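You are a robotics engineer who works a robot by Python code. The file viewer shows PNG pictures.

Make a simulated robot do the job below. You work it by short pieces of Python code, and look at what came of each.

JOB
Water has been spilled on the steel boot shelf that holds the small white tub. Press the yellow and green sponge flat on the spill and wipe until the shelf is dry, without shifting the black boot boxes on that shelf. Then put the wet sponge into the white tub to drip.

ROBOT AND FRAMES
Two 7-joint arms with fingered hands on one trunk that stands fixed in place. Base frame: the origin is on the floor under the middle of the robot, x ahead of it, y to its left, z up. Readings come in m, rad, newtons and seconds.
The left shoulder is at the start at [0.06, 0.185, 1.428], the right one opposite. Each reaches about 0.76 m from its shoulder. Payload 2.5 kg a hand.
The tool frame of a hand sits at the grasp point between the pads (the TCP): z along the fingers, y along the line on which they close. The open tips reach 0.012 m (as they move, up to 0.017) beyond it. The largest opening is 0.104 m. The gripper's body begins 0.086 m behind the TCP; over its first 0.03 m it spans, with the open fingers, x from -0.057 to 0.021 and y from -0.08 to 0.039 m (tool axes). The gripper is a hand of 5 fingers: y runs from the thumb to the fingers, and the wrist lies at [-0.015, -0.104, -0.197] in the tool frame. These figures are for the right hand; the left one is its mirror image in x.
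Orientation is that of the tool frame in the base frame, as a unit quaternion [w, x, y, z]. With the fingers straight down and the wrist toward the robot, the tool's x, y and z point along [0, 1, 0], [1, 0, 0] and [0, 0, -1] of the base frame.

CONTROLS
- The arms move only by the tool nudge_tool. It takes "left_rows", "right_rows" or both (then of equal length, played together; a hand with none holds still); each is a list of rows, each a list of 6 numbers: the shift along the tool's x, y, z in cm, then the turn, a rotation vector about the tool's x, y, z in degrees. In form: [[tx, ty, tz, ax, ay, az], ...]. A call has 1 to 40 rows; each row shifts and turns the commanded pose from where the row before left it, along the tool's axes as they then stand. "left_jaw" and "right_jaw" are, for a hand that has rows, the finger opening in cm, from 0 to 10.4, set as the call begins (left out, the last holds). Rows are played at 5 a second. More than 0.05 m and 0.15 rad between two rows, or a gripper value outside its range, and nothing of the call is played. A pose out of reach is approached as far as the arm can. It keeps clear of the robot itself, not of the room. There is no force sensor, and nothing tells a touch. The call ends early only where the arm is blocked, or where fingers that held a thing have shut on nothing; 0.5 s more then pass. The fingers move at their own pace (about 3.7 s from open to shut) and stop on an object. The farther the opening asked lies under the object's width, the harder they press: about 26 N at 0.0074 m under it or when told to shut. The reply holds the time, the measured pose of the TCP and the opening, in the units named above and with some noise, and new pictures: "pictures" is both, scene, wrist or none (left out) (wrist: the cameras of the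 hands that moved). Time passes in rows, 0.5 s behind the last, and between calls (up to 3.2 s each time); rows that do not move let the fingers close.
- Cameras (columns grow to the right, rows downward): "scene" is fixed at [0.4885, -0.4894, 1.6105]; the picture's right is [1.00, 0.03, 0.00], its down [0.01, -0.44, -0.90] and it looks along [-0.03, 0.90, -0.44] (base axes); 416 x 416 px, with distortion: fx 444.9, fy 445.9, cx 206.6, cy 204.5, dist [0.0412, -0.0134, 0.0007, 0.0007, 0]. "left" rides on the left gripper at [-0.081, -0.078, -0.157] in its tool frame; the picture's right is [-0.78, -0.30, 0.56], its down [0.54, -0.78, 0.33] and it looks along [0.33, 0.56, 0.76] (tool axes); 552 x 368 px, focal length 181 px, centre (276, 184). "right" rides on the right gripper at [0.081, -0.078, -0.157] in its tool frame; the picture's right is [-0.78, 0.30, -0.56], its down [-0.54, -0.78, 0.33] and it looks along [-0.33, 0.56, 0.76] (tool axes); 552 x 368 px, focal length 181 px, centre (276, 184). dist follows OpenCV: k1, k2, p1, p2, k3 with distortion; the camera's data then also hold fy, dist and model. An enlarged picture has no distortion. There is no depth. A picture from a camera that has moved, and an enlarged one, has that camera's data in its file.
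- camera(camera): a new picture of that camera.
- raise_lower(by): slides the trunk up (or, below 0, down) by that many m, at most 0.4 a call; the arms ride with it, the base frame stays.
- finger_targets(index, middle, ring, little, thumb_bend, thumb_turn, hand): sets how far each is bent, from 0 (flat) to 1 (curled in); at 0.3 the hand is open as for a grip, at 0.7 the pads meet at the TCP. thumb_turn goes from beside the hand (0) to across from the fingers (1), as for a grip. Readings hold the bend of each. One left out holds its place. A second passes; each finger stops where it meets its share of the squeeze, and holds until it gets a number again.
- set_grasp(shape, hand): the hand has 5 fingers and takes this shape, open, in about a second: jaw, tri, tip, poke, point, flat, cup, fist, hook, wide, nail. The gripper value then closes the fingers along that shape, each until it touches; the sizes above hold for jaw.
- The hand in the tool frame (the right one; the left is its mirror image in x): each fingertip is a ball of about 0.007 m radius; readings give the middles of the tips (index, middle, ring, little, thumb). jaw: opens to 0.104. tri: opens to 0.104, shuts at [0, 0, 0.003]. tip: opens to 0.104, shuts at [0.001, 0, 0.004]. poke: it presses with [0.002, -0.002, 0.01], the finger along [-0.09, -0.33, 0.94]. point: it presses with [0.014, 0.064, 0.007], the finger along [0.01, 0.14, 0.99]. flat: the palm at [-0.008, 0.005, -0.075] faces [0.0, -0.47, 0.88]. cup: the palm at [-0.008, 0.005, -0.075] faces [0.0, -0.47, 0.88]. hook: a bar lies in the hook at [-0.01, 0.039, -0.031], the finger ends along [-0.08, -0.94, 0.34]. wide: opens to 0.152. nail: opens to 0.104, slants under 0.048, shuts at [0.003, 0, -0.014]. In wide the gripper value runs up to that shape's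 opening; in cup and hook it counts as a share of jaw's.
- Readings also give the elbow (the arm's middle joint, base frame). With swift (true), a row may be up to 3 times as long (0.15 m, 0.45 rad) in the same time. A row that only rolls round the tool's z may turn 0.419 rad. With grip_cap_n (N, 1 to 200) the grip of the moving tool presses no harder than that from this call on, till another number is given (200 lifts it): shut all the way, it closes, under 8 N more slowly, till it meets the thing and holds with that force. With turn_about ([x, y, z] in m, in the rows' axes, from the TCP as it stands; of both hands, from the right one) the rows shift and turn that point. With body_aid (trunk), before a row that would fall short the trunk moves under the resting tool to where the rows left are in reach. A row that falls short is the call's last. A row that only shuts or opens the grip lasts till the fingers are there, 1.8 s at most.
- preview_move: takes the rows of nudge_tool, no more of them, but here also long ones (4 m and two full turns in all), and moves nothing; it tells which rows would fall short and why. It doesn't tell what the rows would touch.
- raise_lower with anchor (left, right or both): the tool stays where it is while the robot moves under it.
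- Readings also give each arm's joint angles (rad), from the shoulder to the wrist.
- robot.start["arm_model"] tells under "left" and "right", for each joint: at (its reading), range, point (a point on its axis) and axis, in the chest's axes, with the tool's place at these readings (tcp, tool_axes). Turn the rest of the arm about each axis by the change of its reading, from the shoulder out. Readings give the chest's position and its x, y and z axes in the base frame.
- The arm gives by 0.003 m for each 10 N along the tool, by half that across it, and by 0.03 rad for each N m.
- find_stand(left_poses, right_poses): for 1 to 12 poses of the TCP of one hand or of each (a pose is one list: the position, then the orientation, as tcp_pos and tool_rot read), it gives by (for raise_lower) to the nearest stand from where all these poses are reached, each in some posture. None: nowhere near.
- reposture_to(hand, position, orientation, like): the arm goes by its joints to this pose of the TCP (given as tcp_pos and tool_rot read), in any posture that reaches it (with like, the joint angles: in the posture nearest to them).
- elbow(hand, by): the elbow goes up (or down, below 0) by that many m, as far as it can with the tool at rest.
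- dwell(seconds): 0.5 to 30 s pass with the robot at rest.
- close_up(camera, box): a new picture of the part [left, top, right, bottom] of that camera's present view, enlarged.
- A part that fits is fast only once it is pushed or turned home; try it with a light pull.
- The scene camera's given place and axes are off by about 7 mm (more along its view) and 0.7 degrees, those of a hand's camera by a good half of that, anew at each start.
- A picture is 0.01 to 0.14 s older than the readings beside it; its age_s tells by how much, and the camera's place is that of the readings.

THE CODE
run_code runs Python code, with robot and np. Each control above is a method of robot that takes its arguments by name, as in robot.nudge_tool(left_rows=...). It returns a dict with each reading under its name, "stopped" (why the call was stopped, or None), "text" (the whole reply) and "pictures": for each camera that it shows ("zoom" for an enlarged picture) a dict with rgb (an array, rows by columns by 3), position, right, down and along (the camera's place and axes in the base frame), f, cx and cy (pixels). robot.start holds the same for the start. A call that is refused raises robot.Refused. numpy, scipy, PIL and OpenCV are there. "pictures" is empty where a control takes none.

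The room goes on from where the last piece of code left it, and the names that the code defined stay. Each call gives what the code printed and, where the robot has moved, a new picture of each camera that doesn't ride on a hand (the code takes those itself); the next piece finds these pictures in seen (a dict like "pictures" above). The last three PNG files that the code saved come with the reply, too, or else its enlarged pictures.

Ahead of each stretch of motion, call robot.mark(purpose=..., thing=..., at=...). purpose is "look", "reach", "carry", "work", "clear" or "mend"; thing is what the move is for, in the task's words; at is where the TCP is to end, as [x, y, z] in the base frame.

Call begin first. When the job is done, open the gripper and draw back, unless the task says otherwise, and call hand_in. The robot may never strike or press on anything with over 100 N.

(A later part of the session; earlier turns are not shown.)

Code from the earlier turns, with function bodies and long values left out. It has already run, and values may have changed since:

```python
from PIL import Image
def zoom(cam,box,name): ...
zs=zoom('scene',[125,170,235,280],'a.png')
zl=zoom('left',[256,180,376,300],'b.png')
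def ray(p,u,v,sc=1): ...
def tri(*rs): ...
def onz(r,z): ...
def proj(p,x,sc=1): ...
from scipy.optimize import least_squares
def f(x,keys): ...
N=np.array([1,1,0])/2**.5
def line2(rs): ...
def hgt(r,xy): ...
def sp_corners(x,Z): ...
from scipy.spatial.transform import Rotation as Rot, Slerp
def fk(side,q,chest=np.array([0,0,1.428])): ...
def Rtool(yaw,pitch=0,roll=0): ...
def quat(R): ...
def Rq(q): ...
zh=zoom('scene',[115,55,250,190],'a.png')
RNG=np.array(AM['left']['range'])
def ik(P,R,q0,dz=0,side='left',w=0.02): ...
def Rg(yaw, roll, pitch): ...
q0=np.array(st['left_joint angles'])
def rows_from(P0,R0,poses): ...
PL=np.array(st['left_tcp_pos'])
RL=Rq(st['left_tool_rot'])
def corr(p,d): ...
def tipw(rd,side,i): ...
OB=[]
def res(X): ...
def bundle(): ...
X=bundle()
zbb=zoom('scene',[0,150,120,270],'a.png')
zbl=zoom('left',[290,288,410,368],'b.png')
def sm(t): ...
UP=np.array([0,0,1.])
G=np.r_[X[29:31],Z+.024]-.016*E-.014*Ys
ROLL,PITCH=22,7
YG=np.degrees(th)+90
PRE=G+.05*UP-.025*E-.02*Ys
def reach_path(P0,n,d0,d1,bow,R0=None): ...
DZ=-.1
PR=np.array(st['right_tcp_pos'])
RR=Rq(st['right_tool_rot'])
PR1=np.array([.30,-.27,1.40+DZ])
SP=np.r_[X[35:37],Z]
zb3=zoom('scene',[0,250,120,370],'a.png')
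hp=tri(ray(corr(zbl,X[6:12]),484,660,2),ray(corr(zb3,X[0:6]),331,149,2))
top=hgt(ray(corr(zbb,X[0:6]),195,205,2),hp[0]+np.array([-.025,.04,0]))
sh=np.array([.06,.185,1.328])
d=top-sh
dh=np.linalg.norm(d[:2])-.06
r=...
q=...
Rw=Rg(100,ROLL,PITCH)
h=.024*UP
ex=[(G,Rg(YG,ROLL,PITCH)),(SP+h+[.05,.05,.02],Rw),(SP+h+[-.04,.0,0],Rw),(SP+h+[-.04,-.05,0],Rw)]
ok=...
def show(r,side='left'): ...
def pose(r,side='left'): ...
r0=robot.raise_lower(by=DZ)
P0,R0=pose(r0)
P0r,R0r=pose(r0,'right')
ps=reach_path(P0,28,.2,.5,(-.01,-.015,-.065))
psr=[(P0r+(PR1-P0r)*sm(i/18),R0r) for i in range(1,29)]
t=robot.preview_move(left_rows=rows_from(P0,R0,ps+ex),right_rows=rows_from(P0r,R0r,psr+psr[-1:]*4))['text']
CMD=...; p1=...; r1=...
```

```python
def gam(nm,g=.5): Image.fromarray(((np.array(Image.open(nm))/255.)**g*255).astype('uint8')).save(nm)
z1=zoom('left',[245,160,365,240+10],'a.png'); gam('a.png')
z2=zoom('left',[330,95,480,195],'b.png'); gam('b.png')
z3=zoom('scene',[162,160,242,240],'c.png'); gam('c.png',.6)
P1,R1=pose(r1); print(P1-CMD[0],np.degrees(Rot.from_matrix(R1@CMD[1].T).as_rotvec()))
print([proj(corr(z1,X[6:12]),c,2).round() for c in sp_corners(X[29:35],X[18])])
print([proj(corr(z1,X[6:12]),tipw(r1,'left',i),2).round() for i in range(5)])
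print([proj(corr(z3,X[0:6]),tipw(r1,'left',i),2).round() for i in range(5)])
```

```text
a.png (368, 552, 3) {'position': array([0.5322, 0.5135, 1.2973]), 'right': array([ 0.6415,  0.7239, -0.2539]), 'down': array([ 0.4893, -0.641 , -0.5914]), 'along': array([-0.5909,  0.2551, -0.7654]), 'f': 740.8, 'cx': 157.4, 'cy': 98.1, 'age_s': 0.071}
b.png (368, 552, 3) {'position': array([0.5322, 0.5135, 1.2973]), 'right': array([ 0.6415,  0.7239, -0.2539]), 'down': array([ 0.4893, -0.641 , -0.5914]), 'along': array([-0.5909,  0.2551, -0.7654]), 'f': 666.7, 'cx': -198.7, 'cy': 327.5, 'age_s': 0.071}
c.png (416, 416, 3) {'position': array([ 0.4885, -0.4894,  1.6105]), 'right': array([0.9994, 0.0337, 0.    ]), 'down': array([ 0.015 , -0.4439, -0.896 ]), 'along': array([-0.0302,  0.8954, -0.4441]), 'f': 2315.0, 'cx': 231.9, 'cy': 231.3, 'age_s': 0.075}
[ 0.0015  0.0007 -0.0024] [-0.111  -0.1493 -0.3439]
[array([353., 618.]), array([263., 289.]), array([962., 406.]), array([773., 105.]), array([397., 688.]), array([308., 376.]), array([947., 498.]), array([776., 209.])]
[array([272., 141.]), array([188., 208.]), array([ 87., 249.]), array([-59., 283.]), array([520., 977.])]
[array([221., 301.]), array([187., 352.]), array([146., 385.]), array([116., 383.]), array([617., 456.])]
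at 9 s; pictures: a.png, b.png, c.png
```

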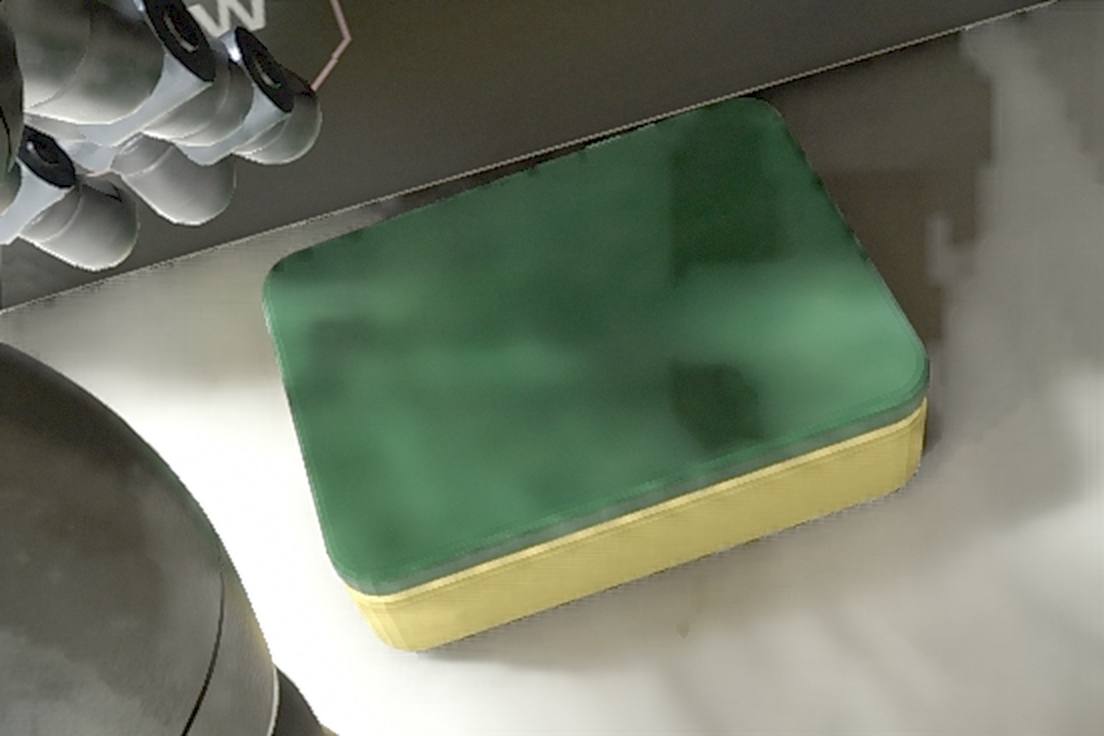

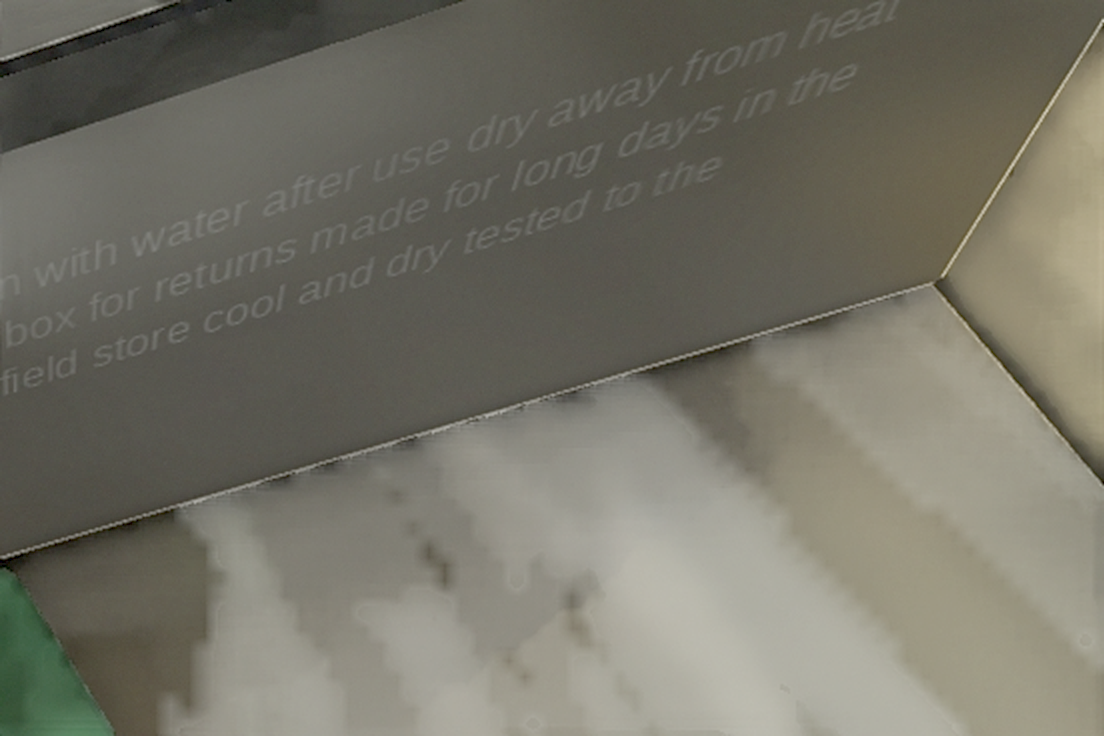

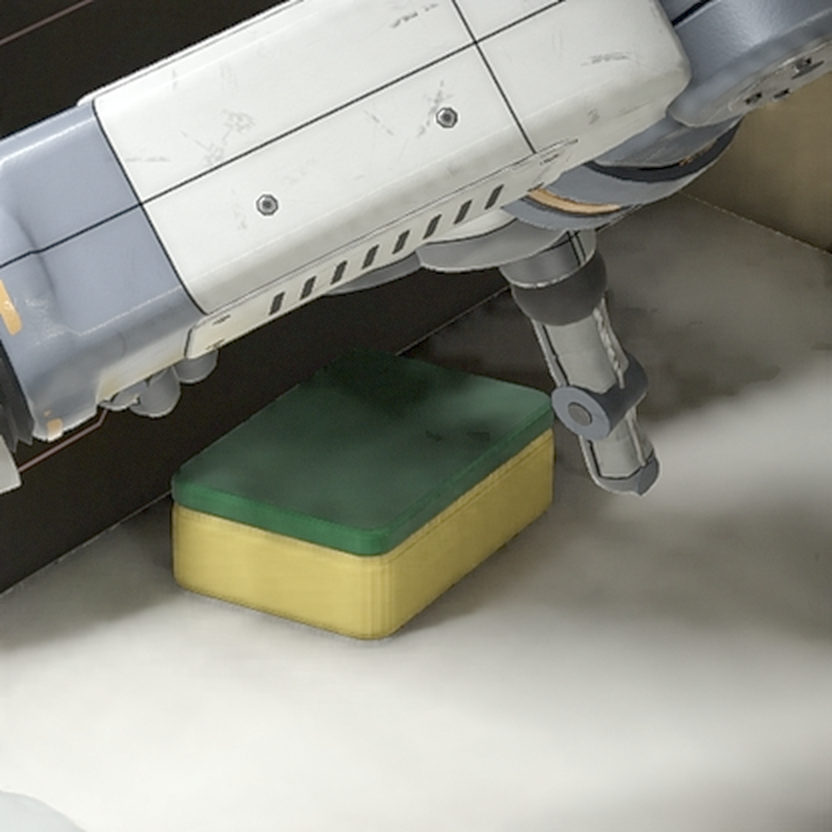

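```python
for i,uv in [(0,(274,116)),(1,(184,174)),(2,(85,218))]: OB.append(('l',z1,'pt',tipw(r1,'left',i),uv,.001))
OB.append(('l',p1,'pt',tipw(r1,'left',4),(603,552),.0015))
for i,uv in [(2,(153,386)),(1,(192,355)),(4,(622,462))]: OB.append(('s',z3,'pt',tipw(r1,'left',i),uv,.0012))
for ed,uvs in [((1,3),[(300,250),(720,100)]),((0,1),[(267,320),(325,545)]),((3,2),[(790,130),(920,340)]),((4,6),[(430,649),(890,491)]),((0,2),[(420,568),(890,400)])]:
    for uv in uvs: OB.append(('l',z1,'spe',ed,uv,.0007))
for p,uv in [(z1,(0,313)),(z1,(500,165)),(z1,(1050,2)),(z2,(930,285))]: OB.append(('l',p,'bside',None,uv,.0008))
X=bundle()
Z=X[18]; th=X[31]; E=np.array([np.cos(th),np.sin(th),0]); Ys=np.array([-np.sin(th),np.cos(th),0])
BA=np.array([np.cos(X[28]),np.sin(X[28]),0]);BB=np.array([np.sin(X[28]),-np.cos(X[28]),0]);BC=np.r_[X[26:28],Z];SC=np.r_[X[29:31],Z]
print('sponge a,b',(SC-BC)@BA,(SC-BC)@BB)
# finger joints of the right hand from the scene picture (tool frame)
zhc=corr(zh,X[0:6])
def tool_pt(uv,xt):
    o,d=ray(zhc,uv[0],uv[1],2); o=RR.T@(o-PR); d=RR.T@d; return o+d*(xt-o[0])/d[0]
for nm,uv,xt in [('mid PIP',(741,519),-.018),('mid DIP',(745,660),-.018),('ring MCP',(570,332),-.03),('ring PIP',(689,540),-.036),('ring DIP',(718,672),-.035),('lit PIP',(595,538),-.052),('thumb IP',(157,597),-.008),('thumb MCP',(207,428),0)]: print(nm,tool_pt(uv,xt))
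```

```text
s [ 0.0022 -0.0081 -0.0004 -0.0008 -0.0034 -0.0069] +- [0.0013 0.0012 0.0024 0.0013 0.0013 0.0023]
l [-0.0015  0.003   0.0002  0.0075 -0.0013 -0.0022] +- [0.0008 0.0009 0.0014 0.0026 0.0023 0.0022]
r [-0.0027  0.0023  0.0045 -0.0021 -0.0057 -0.0016] +- [0.002  0.0016 0.0023 0.0031 0.004  0.0028]
Z [1.0595] +- [0.001]
tub [0.6249 0.1099 1.1493 0.0593] +- [0.001  0.0013 0.0011 0.0003]
edge [0.7813 0.4447 0.5488] +- [0.0027 0.0008 0.0026]
box [0.2945 0.4944 1.0127] +- [0.0009 0.0012 0.0035]
sponge [0.4251 0.5898 1.0883 0.0951 0.0644 0.0307] +- [0.0006 0.0008 0.0051 0.0007 0.0005 0.0005]
spill [0.3429 0.4164] +- [0.0017 0.0021]
rms 0.6020726574799561 2.0131465138691778
sponge a,b 0.15013597380718588 0.060298797187310495
mid PIP [-0.018   0.0642 -0.0412]
mid DIP [-0.018   0.0661 -0.0123]
ring MCP [-0.03    0.0314 -0.0801]
ring PIP [-0.036   0.0541 -0.0428]
ring DIP [-0.035   0.0604 -0.0162]
lit PIP [-0.052   0.037  -0.0482]
thumb IP [-0.008  -0.052  -0.0192]
thumb MCP [ 0.     -0.0415 -0.0519]
at 9 s; pictures: none, as the robot has not moved
```

```python
G=SC+.024*UP-.016*E-.0125*Ys
RG=Rg(np.degrees(th)+90,ROLL,PITCH)
pts={'tip%d'%i:(np.array(t),.007) for i,t in enumerate(r1['left_fingertips'])}
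pts.update({'mPIP':(np.array([.011,.0642,-.041]),.008),'mDIP':(np.array([.011,.065,-.012]),.0075),'iDIP':(np.array([-.006,.056,-.014]),.0075),'MCP':(np.array([.011,.04,-.08]),.014)})
for k,(t,rad) in pts.items():
    w=G+RG@t; print(k,'box',round((w-BC)@BB-rad,4),'sponge',round(abs((w-SC)@Ys)-.0322-rad,4),'along',round((w-SC)@E,4),'h',round(w[2]-Z,4))
def bez(pts,t):
    pts=[np.array(p) for p in pts]
    while len(pts)>1: pts=[a*(1-t)+b*t for a,b in zip(pts,pts[1:])]
    return pts[0]
def slerp(A,B,t): return A@Rot.from_rotvec(Rot.from_matrix(A.T@B).as_rotvec()*t).as_matrix()
n=9
dn=[(bez([P1,G+.045*UP,G+.035*UP,G],.5*i/n+.5*sm(i/n)),slerp(R1,RG,sm(i/5))) for i in range(1,n+1)]
for P,R in dn: print((P-G)@Ys,(P-G)@E,P[2]-G[2])
print(robot.preview_move(left_rows=rows_from(P1,R1,dn))['text'])
```

```text
tip0 box 0.0095 sponge 0.0055 along -0.0113 h 0.0302
tip1 box 0.011 sponge 0.0053 along -0.0273 h 0.0227
tip2 box 0.0115 sponge 0.0061 along -0.0448 h 0.0205
tip3 box 0.0183 sponge 0.0008 along -0.065 h 0.0305
tip4 box 0.1237 sponge 0.0305 along -0.0124 h 0.0161
mPIP box 0.0096 sponge 0.006 along -0.0444 h 0.0649
mDIP box 0.0049 sponge 0.0109 along -0.0336 h 0.0383
iDIP box 0.0129 sponge 0.0017 along -0.0182 h 0.0455
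MCP box 0.0333 sponge -0.0287 along -0.0578 h 0.098
-0.0183179072349243 -0.01725598537392314 0.04596117093257557
-0.01293675165960584 -0.012186785016501339 0.04480507527864397
-0.008005488958363519 -0.007541396438193922 0.042467950577836255
-0.004238186440232006 -0.003992491188358403 0.038495968658138535
-0.001835797236411316 -0.0017293727855879162 0.03262336580150049
-0.0005975813306140589 -0.0005629384715490421 0.02495365047940501
-0.00012146381858981601 -0.0001144223436752972 0.016102735741371
-8.828021380834112e-06 -8.316245184298035e-06 0.0072436292574826755
0.0 0.0 0.0
every row is in reach
left fingertips at the last pose, as now bent (base frame): [[0.379, 0.6, 1.091], [0.371, 0.586, 1.084], [0.363, 0.571, 1.081], [0.357, 0.551, 1.092], [0.48, 0.547, 1.076]]
at 9 s; pictures: scene
```

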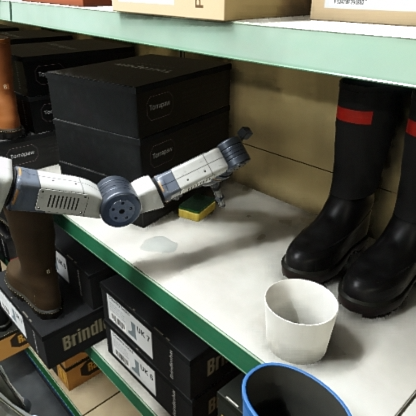

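```python
G=SC+.0235*UP-.012*E-.0122*Ys
dn=[(bez([P1,G+.045*UP,G+.035*UP,G],.5*i/n+.5*sm(i/n)),slerp(R1,RG,sm(i/5))) for i in range(1,n+1)]
robot.mark(purpose='reach',thing='yellow and green sponge',at=[float(v) for v in G])
r2=robot.nudge_tool(left_rows=rows_from(P1,R1,dn),pictures='wrist'); show(r2)
P2,R2=pose(r2); print(P2-G,np.degrees(Rot.from_matrix(R2@RG.T).as_rotvec()))
z4=zoom('left',[205,140,355,300],'a.png'); gam('a.png')
for i in range(5):
    w=tipw(r2,'left',i); print(i,'box',round((w-BC)@BB-.007,4),'sponge',round(abs((w-SC)@Ys)-.0392,4),'along',round((w-SC)@E,4),'h',round(w[2]-Z,4))
print([proj(corr(z4,X[6:12]),c,2).round() for c in sp_corners(X[29:35],X[18])])
```

```text
stopped None t 11.0
  tcp_pos [0.4286, 0.5746, 1.0849]
  tool_rot [0.13, -0.517, 0.832, 0.154]
  width 0.0955
  bend [0.32, 0.31, 0.32, 0.32, 0.34, 0.97]
  fingertips [[-0.0067, 0.0573, 0.003], [0.011, 0.0569, 0.0039], [0.028, 0.0583, -0.0004], [0.043, 0.0551, -0.0178], [-0.0004, -0.0578, 0.0017]]
  joint angles [1.072, 0.497, 0.143, 0.574, -0.756, -1.833, 2.143]
  elbow [0.2759, 0.3185, 1.2302]
  chest [-0.0001, 0.0006, 1.3276]
[-0.0018  0.0011  0.0019] [0.2875 0.4278 0.0895]
a.png (368, 552, 3) {'position': array([0.5243, 0.5464, 1.2501]), 'right': array([ 0.633 ,  0.7309, -0.2552]), 'down': array([ 0.4889, -0.633 , -0.6003]), 'along': array([-0.6003,  0.2552, -0.7579]), 'f': 416.7, 'cx': 266.8, 'cy': 101.2, 'age_s': 0.081}
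0 box 0.0069 sponge 0.0079 along -0.0072 h 0.0322
1 box 0.0084 sponge 0.0076 along -0.0233 h 0.0246
2 box 0.0088 sponge 0.0085 along -0.0407 h 0.0224
3 box 0.0158 sponge 0.0031 along -0.061 h 0.0323
4 box 0.1209 sponge 0.028 along -0.0081 h 0.017
[array([407., 480.]), array([377., 245.]), array([848., 331.]), array([729., 121.]), array([455., 526.]), array([420., 306.]), array([844., 397.]), array([737., 195.])]
at 11 s; pictures: scene, a.png
```

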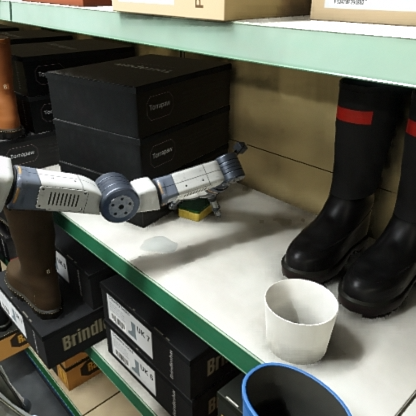

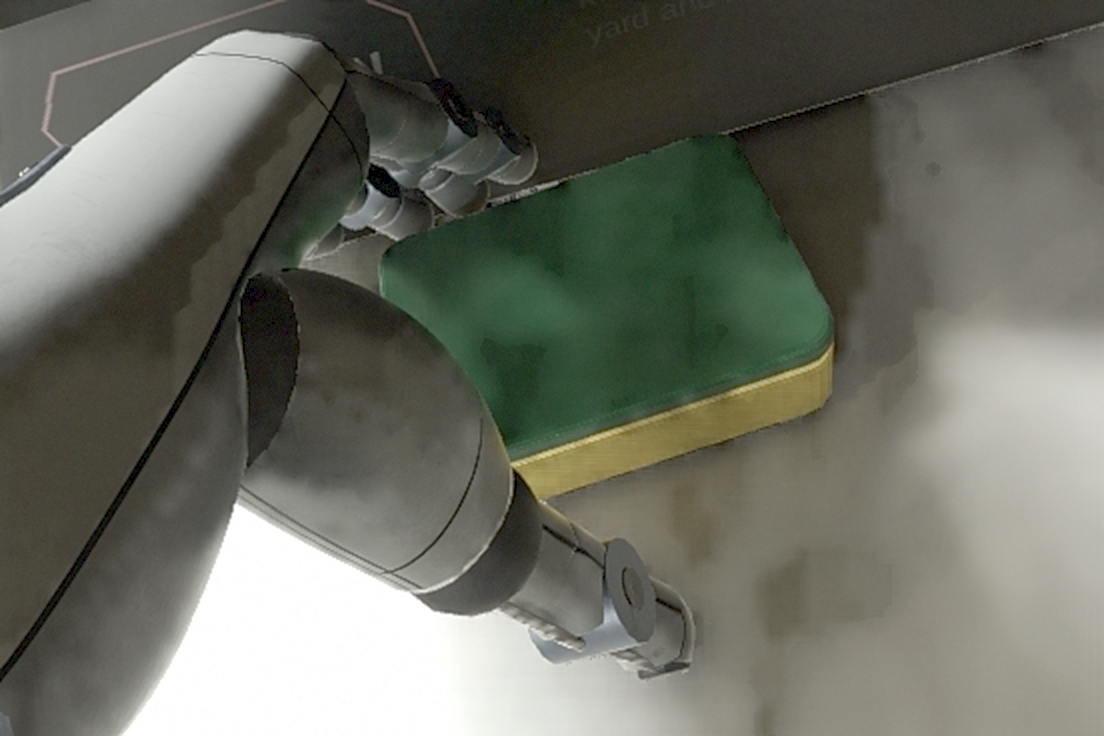

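```python
G2=P2-.002*UP
r3=robot.nudge_tool(left_rows=rows_from(P2,R2,[(G2,R2)])+[[0]*6]*8,left_jaw=5.2,pictures='wrist'); show(r3)
P3,R3=pose(r3)
z5=zoom('left',[205,140,355,300],'a.png'); gam('a.png')
z6=zoom('scene',[162,170,242,250],'b.png'); gam('b.png',.6)
for i in range(5):
    w=tipw(r3,'left',i); print(i,'across',round((w-SC)@Ys,4),'along',round((w-SC)@E,4),'h',round(w[2]-Z,4))
```

```text
stopped None t 13.3
  tcp_pos [0.43, 0.5748, 1.0838]
  tool_rot [0.13, -0.517, 0.832, 0.154]
  width 0.0372
  bend [0.56, 0.57, 0.59, 0.62, 0.54, 1.0]
  fingertips [[-0.006, 0.0266, 0.0029], [0.0106, 0.0225, 0.0038], [0.0269, 0.0208, 0.001], [0.0427, 0.0201, -0.0128], [-0.0009, -0.0303, 0.0029]]
  joint angles [1.072, 0.496, 0.143, 0.569, -0.756, -1.829, 2.147]
  elbow [0.2759, 0.3185, 1.2302]
  chest [-0.0002, 0.0005, 1.3276]
a.png (368, 552, 3) {'position': array([0.5243, 0.547 , 1.2486]), 'right': array([ 0.6334,  0.7303, -0.2559]), 'down': array([ 0.488 , -0.6336, -0.6003]), 'along': array([-0.6005,  0.2553, -0.7577]), 'f': 416.7, 'cx': 266.8, 'cy': 101.2, 'age_s': 0.092}
b.png (416, 416, 3) {'position': array([ 0.4885, -0.4894,  1.6105]), 'right': array([0.9994, 0.0337, 0.    ]), 'down': array([ 0.015 , -0.4439, -0.896 ]), 'along': array([-0.0302,  0.8954, -0.4441]), 'f': 2315.0, 'cx': 231.9, 'cy': 179.3, 'age_s': 0.095}
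0 across 0.0155 along -0.0057 h 0.0271
1 across 0.0116 along -0.0205 h 0.0196
2 across 0.0095 along -0.0366 h 0.0158
3 across 0.0071 along -0.0563 h 0.0225
4 across -0.0409 along -0.0077 h 0.0183
at 13 s; pictures: scene, a.png, b.png
```

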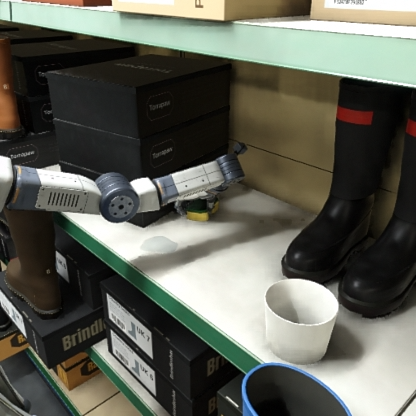

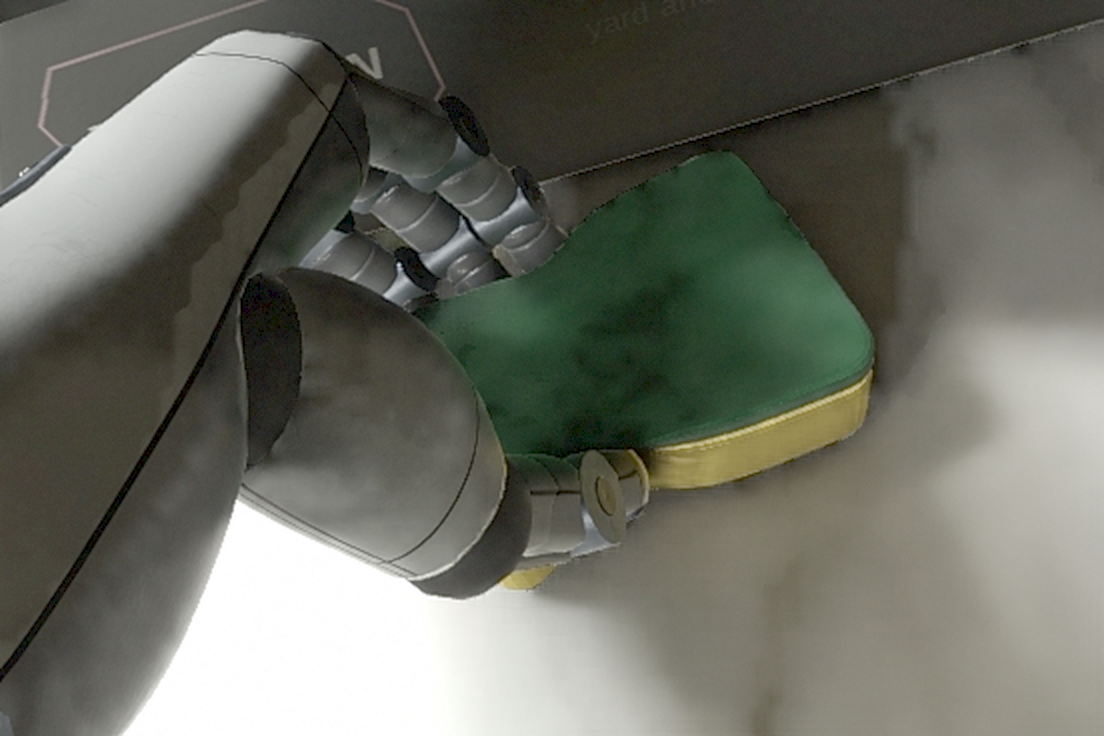

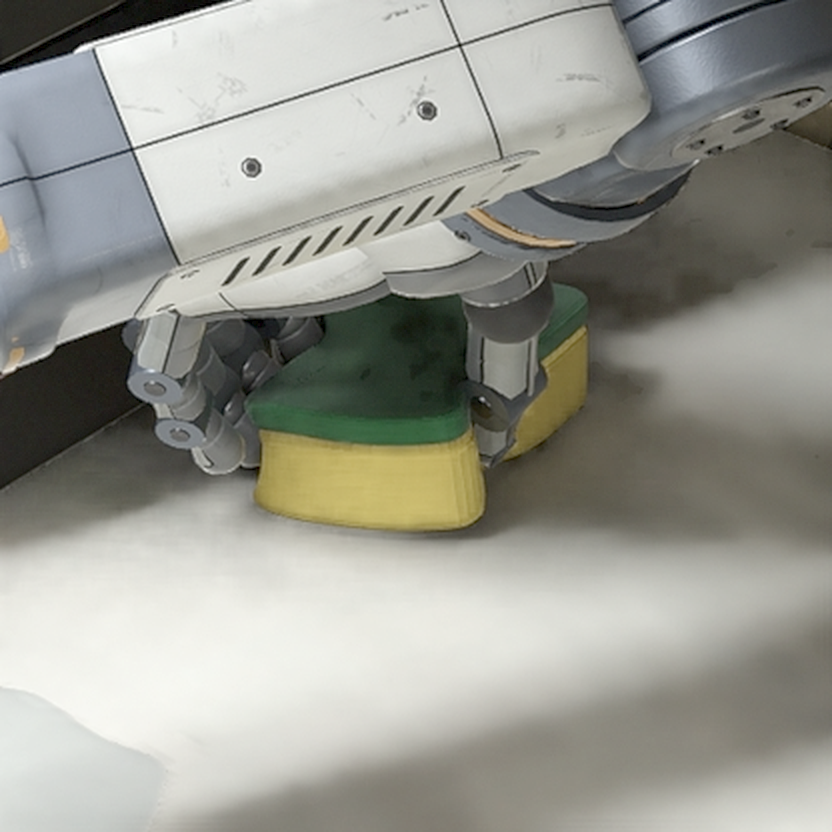

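```python
r4=robot.nudge_tool(left_rows=[[0]*6]*2,grip_cap_n=12,pictures='wrist'); show(r4)
P4,R4=pose(r4)
z5=zoom('left',[205,140,355,300],'a.png'); gam('a.png')
z6=zoom('scene',[162,170,242,250],'b.png'); gam('b.png',.6)
for i in range(5):
    w=tipw(r4,'left',i); print(i,'across',round((w-SC)@Ys,4),'along',round((w-SC)@E,4),'h',round(w[2]-Z,4))
```

```text
stopped None t 14.0
  tcp_pos [0.43, 0.5747, 1.0838]
  tool_rot [0.13, -0.517, 0.832, 0.154]
  width 0.0377
  bend [0.55, 0.57, 0.59, 0.62, 0.53, 1.0]
  fingertips [[-0.0063, 0.027, 0.0043], [0.0106, 0.0241, 0.0053], [0.0275, 0.0212, 0.0011], [0.0427, 0.0201, -0.0128], [-0.0009, -0.032, 0.0031]]
  joint angles [1.072, 0.496, 0.143, 0.569, -0.756, -1.829, 2.147]
  elbow [0.2759, 0.3185, 1.2302]
  chest [-0.0002, 0.0005, 1.3276]
a.png (368, 552, 3) {'position': array([0.5243, 0.5469, 1.2485]), 'right': array([ 0.6335,  0.7302, -0.256 ]), 'down': array([ 0.4879, -0.6337, -0.6003]), 'along': array([-0.6006,  0.2554, -0.7577]), 'f': 416.7, 'cx': 266.8, 'cy': 101.2, 'age_s': 0.078}
b.png (416, 416, 3) {'position': array([ 0.4885, -0.4894,  1.6105]), 'right': array([0.9994, 0.0337, 0.    ]), 'down': array([ 0.015 , -0.4439, -0.896 ]), 'along': array([-0.0302,  0.8954, -0.4441]), 'f': 2315.0, 'cx': 231.9, 'cy': 179.3, 'age_s': 0.082}
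0 across 0.016 along -0.005 h 0.026
1 across 0.0133 along -0.0201 h 0.0184
2 across 0.0099 along -0.0372 h 0.0156
3 across 0.007 along -0.0564 h 0.0225
4 across -0.0426 along -0.0076 h 0.0179
at 14 s; pictures: scene, a.png, b.png
```

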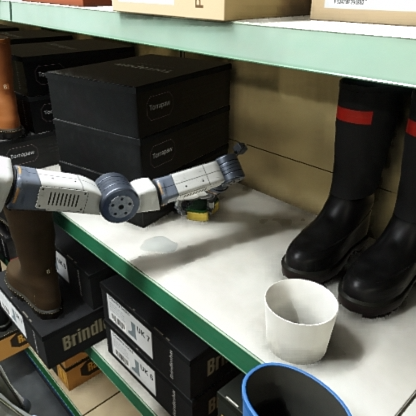

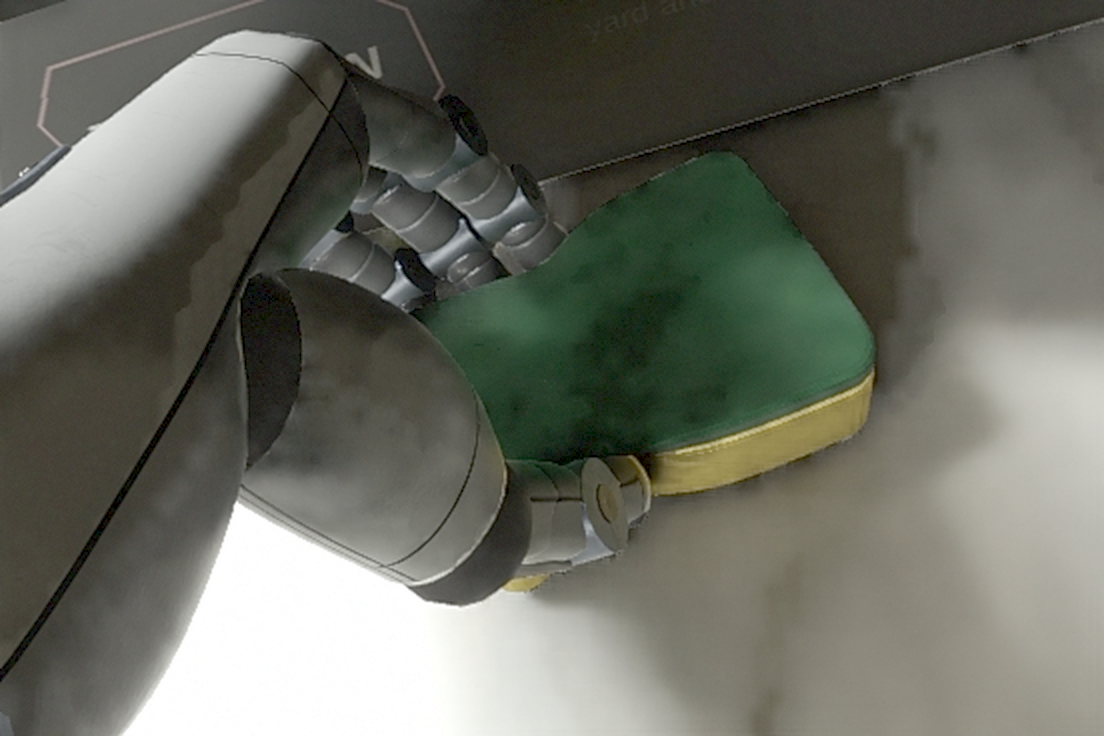

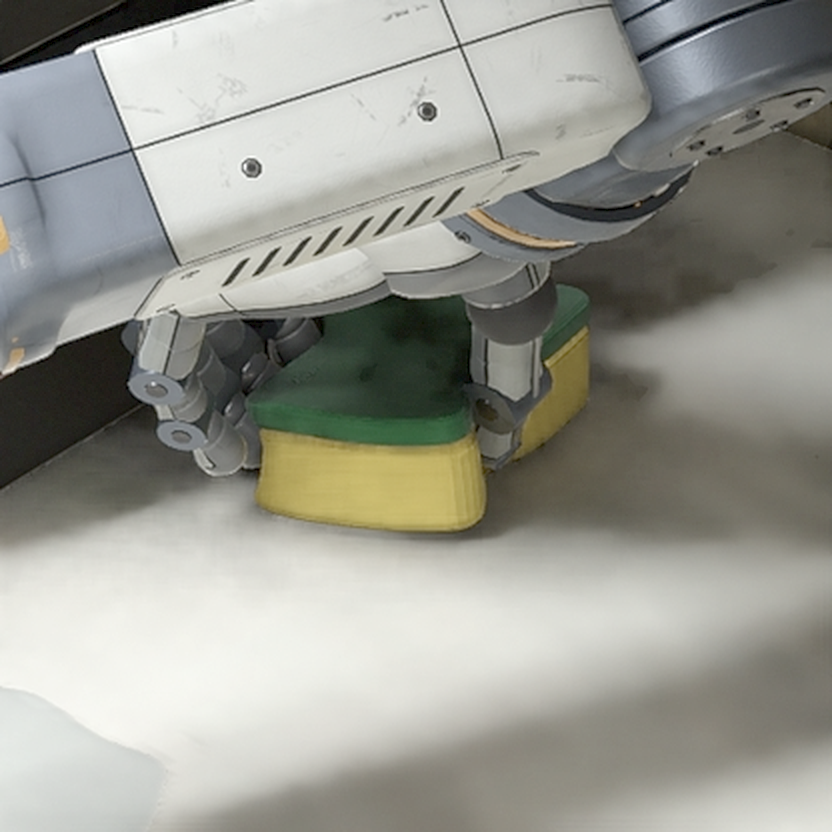

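```python
L5=corr(z5,X[6:12]);S6=corr(z6,X[0:6])
def se(w): return np.array([(w-P4)@E,(w-P4)@Ys,w[2]-Z])
for nm,a,b in [('near right bottom',(520,590),(475,528)),('far right seam',(870,372),(587,328)),('far right bottom',(860,428),(587,401))]:
    w,e=tri(ray(L5,*a,2),ray(S6,*b,2)); print(nm,se(w),e)
print('far left top',se(onz(ray(L5,725,152,2),Z+.031)),'near left bottom',se(onz(ray(S6,258,503,2),Z)),'near left top',se(onz(ray(S6,246,402,2),Z+.031)))
zlc=corr(zl,X[6:12]);zsc=corr(zs,X[0:6])
OUT=np.array([onz(ray(zlc,u,v,2),Z) for u,v in [(475,258),(422,280),(398,375),(420,420),(465,439),(520,425),(533,390),(505,285)]]+[onz(ray(zsc,u,v,2),Z) for u,v in [(116,593),(150,535),(225,503),(290,503),(395,555),(385,605),(320,627),(200,617)]])
print(np.c_[OUT[:,:2],(OUT-BC)@BA,(OUT-BC)@BB,OUT@N-X[24]])
SP=np.r_[X[35:37],Z]
for yw in [152,140,130,120]:
    a=np.radians(yw); y=np.array([np.cos(a),np.sin(a),0]); e=np.array([np.sin(a),-np.cos(a),0])
    print(yw,((OUT-SP)@e).min(),((OUT-SP)@e).max(),((OUT-SP)@y).min(),((OUT-SP)@y).max())
    Rw=Rot.from_euler('z',yw-152.4,degrees=True).as_matrix()@R4
    T=lambda de,dy,h=.02:(SP+e*(de-.011)+y*dy+h*UP,Rw)
    print(robot.preview_move(left_rows=rows_from(P4,R4,[T(.06,-.04,.05),T(0,0),T(.012,.03),T(-.015,.035),T(-.015,-.05),T(.015,-.05),T(0,-.09)]))['text'].split('\n')[0])
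```

```text
near right bottom [-0.0229 -0.0403  0.0031] [0.0001, 0.0001]
far right seam [ 0.0613 -0.0263  0.02  ] [0.0, 0.0]
far right bottom [ 0.0585 -0.0287  0.    ] [0.0004, 0.0004]
far left top [0.0541 0.0329 0.031 ] near left bottom [-0.0344  0.0167  0.    ] near left top [-0.0392  0.0167  0.031 ]
[[ 0.383   0.3921 -0.0399  0.1293  0.1034]
 [ 0.3867  0.4241 -0.0108  0.1155  0.1287]
 [ 0.3485  0.4559 -0.004   0.0662  0.1242]
 [ 0.3233  0.4528 -0.02    0.0465  0.1041]
 [ 0.3055  0.4334 -0.0459  0.0416  0.0778]
 [ 0.3     0.4041 -0.0737  0.0525  0.0532]
 [ 0.3116  0.3911 -0.0785  0.0692  0.0523]
 [ 0.363   0.383  -0.0582  0.1171  0.0828]
 [ 0.3022  0.3982 -0.0775  0.0575  0.0506]
 [ 0.3071  0.4333 -0.0452  0.043   0.0788]
 [ 0.3281  0.4544 -0.0161  0.0497  0.1087]
 [ 0.3492  0.4554 -0.0041  0.0671  0.1243]
 [ 0.3865  0.4248 -0.0103  0.1149  0.129 ]
 [ 0.3863  0.3952 -0.0355  0.1304  0.108 ]
 [ 0.3678  0.3818 -0.0567  0.1218  0.0854]
 [ 0.3303  0.3857 -0.0732  0.088   0.0616]]
152 -0.03700819703374595 0.03752910065713399 -0.048270895512386704 0.04108488594520652
left hand would fall short: row 5 (row 5: the arm would meet the robot's body; short by 0.06 m and 0.0 rad; another posture of the arm reaches the last pose; with body_aid the robot looks for a place from which the rows are in reach)
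140 -0.04010635431260805 0.03445461672826639 -0.04686579965383631 0.039654713784232666
left hand would fall short: row 5, 7 (row 5: the arm would meet the robot's body; short by 0.026 m and 0.0 rad; another posture of the arm reaches the last pose; with body_aid the robot looks for a place from which the rows are in reach)
130 -0.04288055670927354 0.03878941941787773 -0.04438233970451484 0.040518170152455166
left hand would fall short: row 5, 7 (row 5: the arm would meet the robot's body; short by 0.006 m and 0.0 rad; another posture of the arm reaches the last pose; with body_aid the robot looks for a place from which the rows are in reach)
120 -0.044351855088936444 0.04194562522687018 -0.042395180302318425 0.04135504472152778
left hand would fall short: row 7 (row 7: the arm would meet the robot's body; short by 0.004 m and 0.0 rad; the last pose is in reach with the trunk moved by 0.05 m; with body_aid the robot looks for a place from which the rows are in reach)
at 14 s; pictures: scene
```

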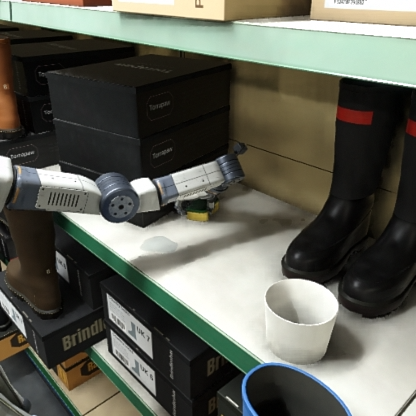

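```python
HS=[(np.array(t),.007) for t in r4['left_fingertips']]+[(np.array(t),r_) for t,r_ in [([.011,.05,-.03],.009),([-.006,.045,-.03],.009),([.028,.045,-.033],.009),([.045,.032,-.042],.009),([.011,.04,-.08],.014),([-.01,.035,-.08],.014),([.03,.031,-.08],.014),([.045,.018,-.08],.014),([.04,-.03,-.105],.018),([.015,-.06,-.138],.04),([.015,-.104,-.197],.05),([0,-.04,-.05],.013),([0,-.04,-.018],.009),([-.081,-.078,-.157],.03)]]
# sponge frame in the tool
ys=th+np.radians(7); es=np.array([np.cos(ys),np.sin(ys),0]); ns=np.array([-np.sin(ys),np.cos(ys),0])
Sc=np.r_[P4[:2],Z]+.013*E-.003*Ys
S_t=R4.T@(Sc-P4)
SPT=[R4.T@(Sc+a*.0475*es+b*.032*ns+c*UP-P4) for a in(-1,1) for b in(-1,1) for c in(0,.031)]
def boxclear(P,R):
    m=9
    for t,rad in HS+[(t,0) for t in SPT]:
        w=P+R@t-BC; a=w@BA;b=w@BB
        d=np.hypot(max(-a,0),max(b,0)) if (a<0 or b>0) else -min(a,-b)
        m=min(m,d-rad)
    return m
YW=116
def Rz(d): return Rot.from_euler('z',d,degrees=True).as_matrix()
Rw=Rz(YW-152.4)@R4
a=np.radians(YW+7); wy=np.array([np.cos(a),np.sin(a),0]); we=np.array([np.sin(a),-np.cos(a),0])
def W(de,dy,h,R=Rw): return (SP+we*de+wy*dy+h*UP-R@S_t,R)
n=14
car=[]
for i in range(1,n+1):
    t=.4*i/n+.6*sm(i/n); R=slerp(R4,Rw,sm(t))
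    c=bez([Sc,Sc+.035*UP+.02*BB,SP+.04*UP+.02*BB+.03*BA,SP+.006*UP],t); car.append((c-R@S_t,R))
print('carry clear',np.round([boxclear(*p) for p in car],3))
D=-.005
def wipe(D):
    w=[W(0,0,.002),W(0,0,D*.5),W(0,0,D),W(0,0,D)]
    m=36
    for i in range(1,m+1):
        ph=2*np.pi*3*i/m; g=min(1,i/5)
        w.append(W(.017*g*np.sin(ph),.034*g*np.cos(ph)-.002*g,D))
    return w
wp=wipe(D); print('wipe clear',np.round([boxclear(*p) for p in wp],3))
print(((OUT-SP)@we).round(3),((OUT-SP)@wy).round(3))
print(robot.preview_move(left_rows=rows_from(P4,R4,car+wp[:26]))['text'])
```

```text
carry clear [0.022 0.024 0.026 0.028 0.029 0.029 0.028 0.027 0.025 0.025 0.03  0.035
 0.039 0.04 ]
wipe clear [0.04  0.04  0.04  0.04  0.034 0.032 0.037 0.049 0.065 0.073 0.072 0.063
 0.05  0.035 0.023 0.013 0.011 0.021 0.035 0.052 0.065 0.073 0.072 0.063
 0.05  0.035 0.023 0.013 0.011 0.021 0.035 0.052 0.065 0.073 0.072 0.063
 0.05  0.035 0.023 0.013]
[ 0.02   0.041  0.026  0.003 -0.022 -0.043 -0.04  -0.001 -0.044 -0.021
  0.008  0.027  0.041  0.025  0.002 -0.027] [-0.042 -0.017  0.03   0.041  0.035  0.013 -0.004 -0.039  0.007  0.034
  0.04   0.029 -0.017 -0.041 -0.043 -0.019]
every row is in reach
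left fingertips at the last pose, as now bent (base frame): [[0.302, 0.444, 1.079], [0.29, 0.435, 1.071], [0.276, 0.424, 1.068], [0.26, 0.413, 1.074], [0.326, 0.39, 1.071]]
at 14 s; pictures: scene
```

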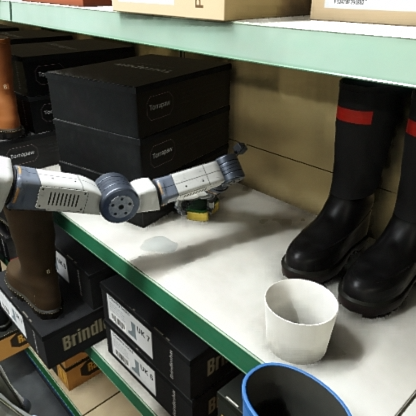

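```python
robot.mark(purpose='carry',thing='yellow and green sponge to the spill',at=[float(v) for v in car[-1][0]])
r5=robot.nudge_tool(left_rows=rows_from(P4,R4,car),pictures='wrist'); show(r5)
P5,R5=pose(r5); print(P5-car[-1][0],np.degrees(Rot.from_matrix(R5@Rw.T).as_rotvec()))
z7=zoom('left',[205,140,355,300],'a.png'); gam('a.png',.8)
z8=zoom('scene',[105,185,215,295],'b.png')
```

```text
stopped None t 17.3
  tcp_pos [0.3302, 0.4131, 1.0878]
  tool_rot [0.172, -0.235, 0.951, 0.106]
  width 0.036
  bend [0.55, 0.57, 0.6, 0.62, 0.54, 1.0]
  fingertips [[-0.0063, 0.027, 0.0043], [0.0106, 0.0241, 0.0053], [0.0275, 0.0212, 0.0011], [0.0427, 0.0201, -0.0128], [-0.0011, -0.032, 0.0042]]
  joint angles [0.216, 0.044, 0.295, 2.206, -0.946, -1.967, 1.292]
  elbow [0.1354, 0.202, 1.0675]
  chest [-0.0, 0.0006, 1.3271]
[ 0.0003 -0.0003 -0.002 ] [-0.0187 -0.0978  0.4302]
a.png (368, 552, 3) {'position': array([0.3907, 0.3351, 1.2535]), 'right': array([ 0.9421,  0.2186, -0.2541]), 'down': array([ 0.0245, -0.8009, -0.5982]), 'along': array([-0.3343,  0.5574, -0.7599]), 'f': 416.7, 'cx': 266.8, 'cy': 101.2, 'age_s': 0.076}
b.png (416, 416, 3) {'position': array([ 0.4885, -0.4894,  1.6105]), 'right': array([0.9994, 0.0337, 0.    ]), 'down': array([ 0.015 , -0.4439, -0.896 ]), 'along': array([-0.0302,  0.8954, -0.4441]), 'f': 1684.2, 'cx': 384.1, 'cy': 74.2, 'age_s': 0.079}
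at 17 s; pictures: scene, a.png, b.png
```

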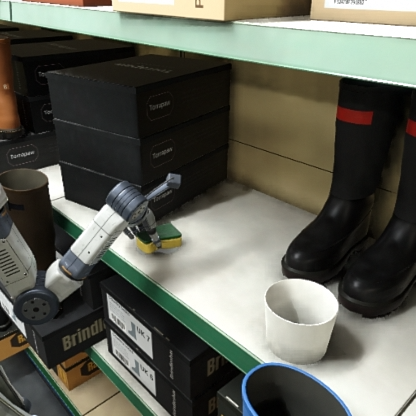

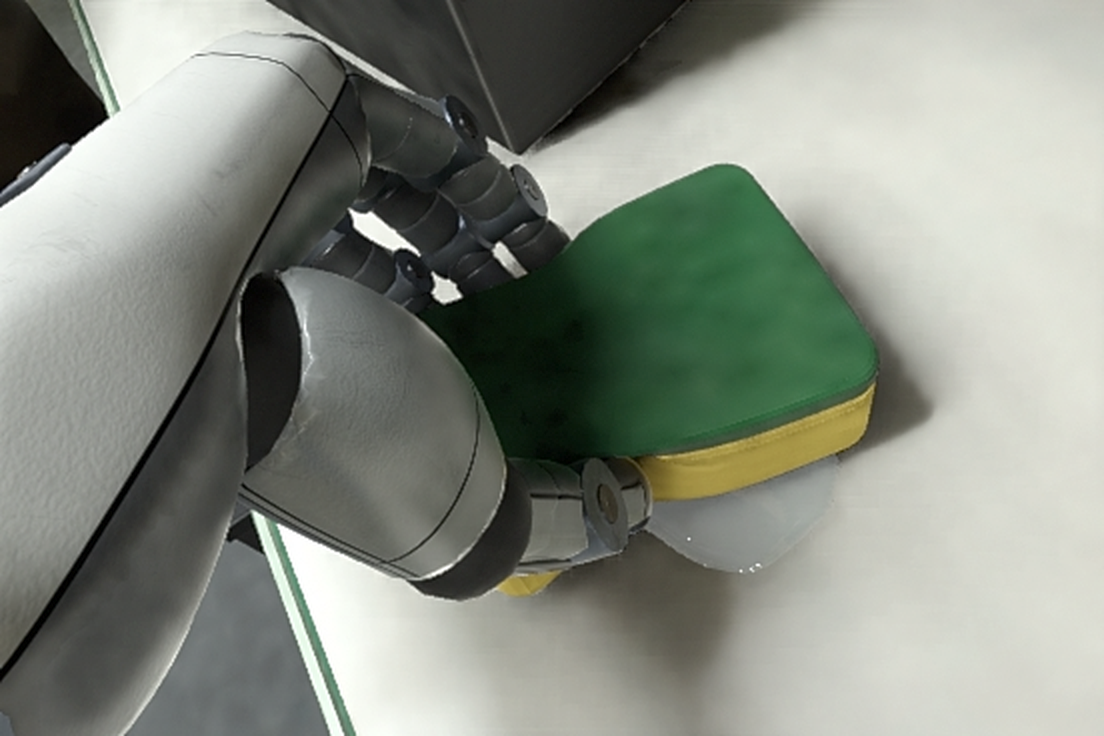

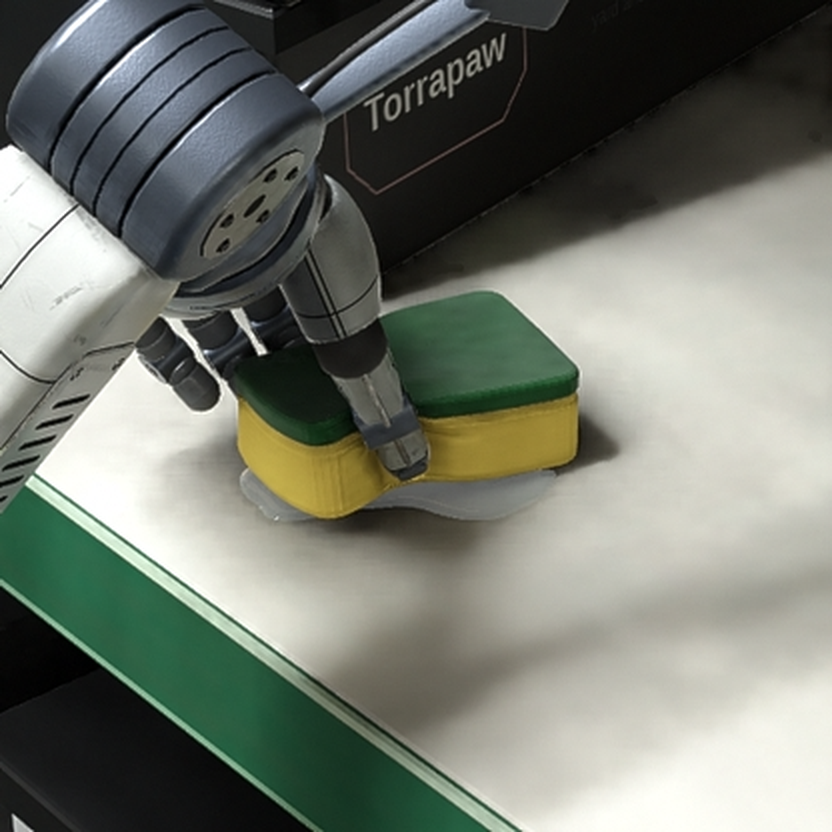

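```python
print('box corner now',onz(ray(corr(z7,X[6:12]),520,154,2),Z),BC)
Rw2=Rot.from_rotvec(-wy*np.radians(2)).as_matrix()@Rw
D=-.0045
def loop(i,D):
    ph=2*np.pi*i/12; g=min(1,i/5)
    return W(g*(.018*np.sin(ph)-.003*np.cos(ph)-.003),g*(.034*np.cos(ph)-.002),D,Rw2)
wp=[W(0,0,.000,slerp(Rw,Rw2,.6)),W(0,0,D*.7,Rw2),W(0,0,D,Rw2),W(0,0,D,Rw2)]+[loop(i,D) for i in range(1,37)]
print(min(boxclear(*p) for p in wp),[round((wp[5][0]+Rw2@np.array(t))[2]-Z-.007,4) for t in r5['left_fingertips']])
Pb=P5+np.array([0,0,.0005])
t=robot.preview_move(left_rows=rows_from(Pb,Rw,wp))['text']; print(t)
assert t.startswith('every')
robot.mark(purpose='work',thing='wipe the spill with the sponge',at=[float(v) for v in wp[-1][0]])
r6=robot.nudge_tool(left_rows=rows_from(Pb,Rw,wp),pictures='wrist'); show(r6)
P6,R6=pose(r6); print(P6-wp[-1][0],np.degrees(Rot.from_matrix(R6@Rw2.T).as_rotvec()))
z7=zoom('left',[205,140,355,300],'a.png')
z8=zoom('scene',[105,185,215,295],'b.png')
```

```text
box corner now [0.2946 0.4953 1.0595] [0.2945 0.4944 1.0595]
0.015239047869026174 [np.float64(0.0144), np.float64(0.0062), np.float64(0.0028), np.float64(0.009), np.float64(0.005)]
every row is in reach
left fingertips at the last pose, as now bent (base frame): [[0.299, 0.463, 1.081], [0.287, 0.454, 1.073], [0.273, 0.443, 1.069], [0.258, 0.432, 1.074], [0.324, 0.41, 1.072]]
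stopped None t 25.7
  tcp_pos [0.3045, 0.4354, 1.0794]
  tool_rot [0.189, -0.235, 0.947, 0.108]
  width 0.0378
  bend [0.55, 0.57, 0.6, 0.62, 0.53, 1.0]
  fingertips [[-0.0063, 0.027, 0.0043], [0.0106, 0.0241, 0.0053], [0.028, 0.02, 0.001], [0.0427, 0.0201, -0.0128], [-0.0021, -0.0322, 0.0043]]
  joint angles [0.105, 0.061, 0.396, 2.279, -0.838, -1.897, 1.312]
  elbow [0.1068, 0.2088, 1.0623]
  chest [-0.0001, 0.0004, 1.3278]
[-0.0023 -0.0011  0.0006] [-0.3959 -0.3045  0.3612]
a.png (368, 552, 3) {'position': array([0.3606, 0.3541, 1.2461]), 'right': array([ 0.9499,  0.2196, -0.2223]), 'down': array([ 0.04  , -0.7909, -0.6106]), 'along': array([-0.3099,  0.5711, -0.7601]), 'f': 416.7, 'cx': 266.8, 'cy': 101.2, 'age_s': 0.079}
b.png (416, 416, 3) {'position': array([ 0.4885, -0.4894,  1.6105]), 'right': array([0.9994, 0.0337, 0.    ]), 'down': array([ 0.015 , -0.4439, -0.896 ]), 'along': array([-0.0302,  0.8954, -0.4441]), 'f': 1684.2, 'cx': 384.1, 'cy': 74.2, 'age_s': 0.083}
at 26 s; pictures: scene, a.png, b.png
```

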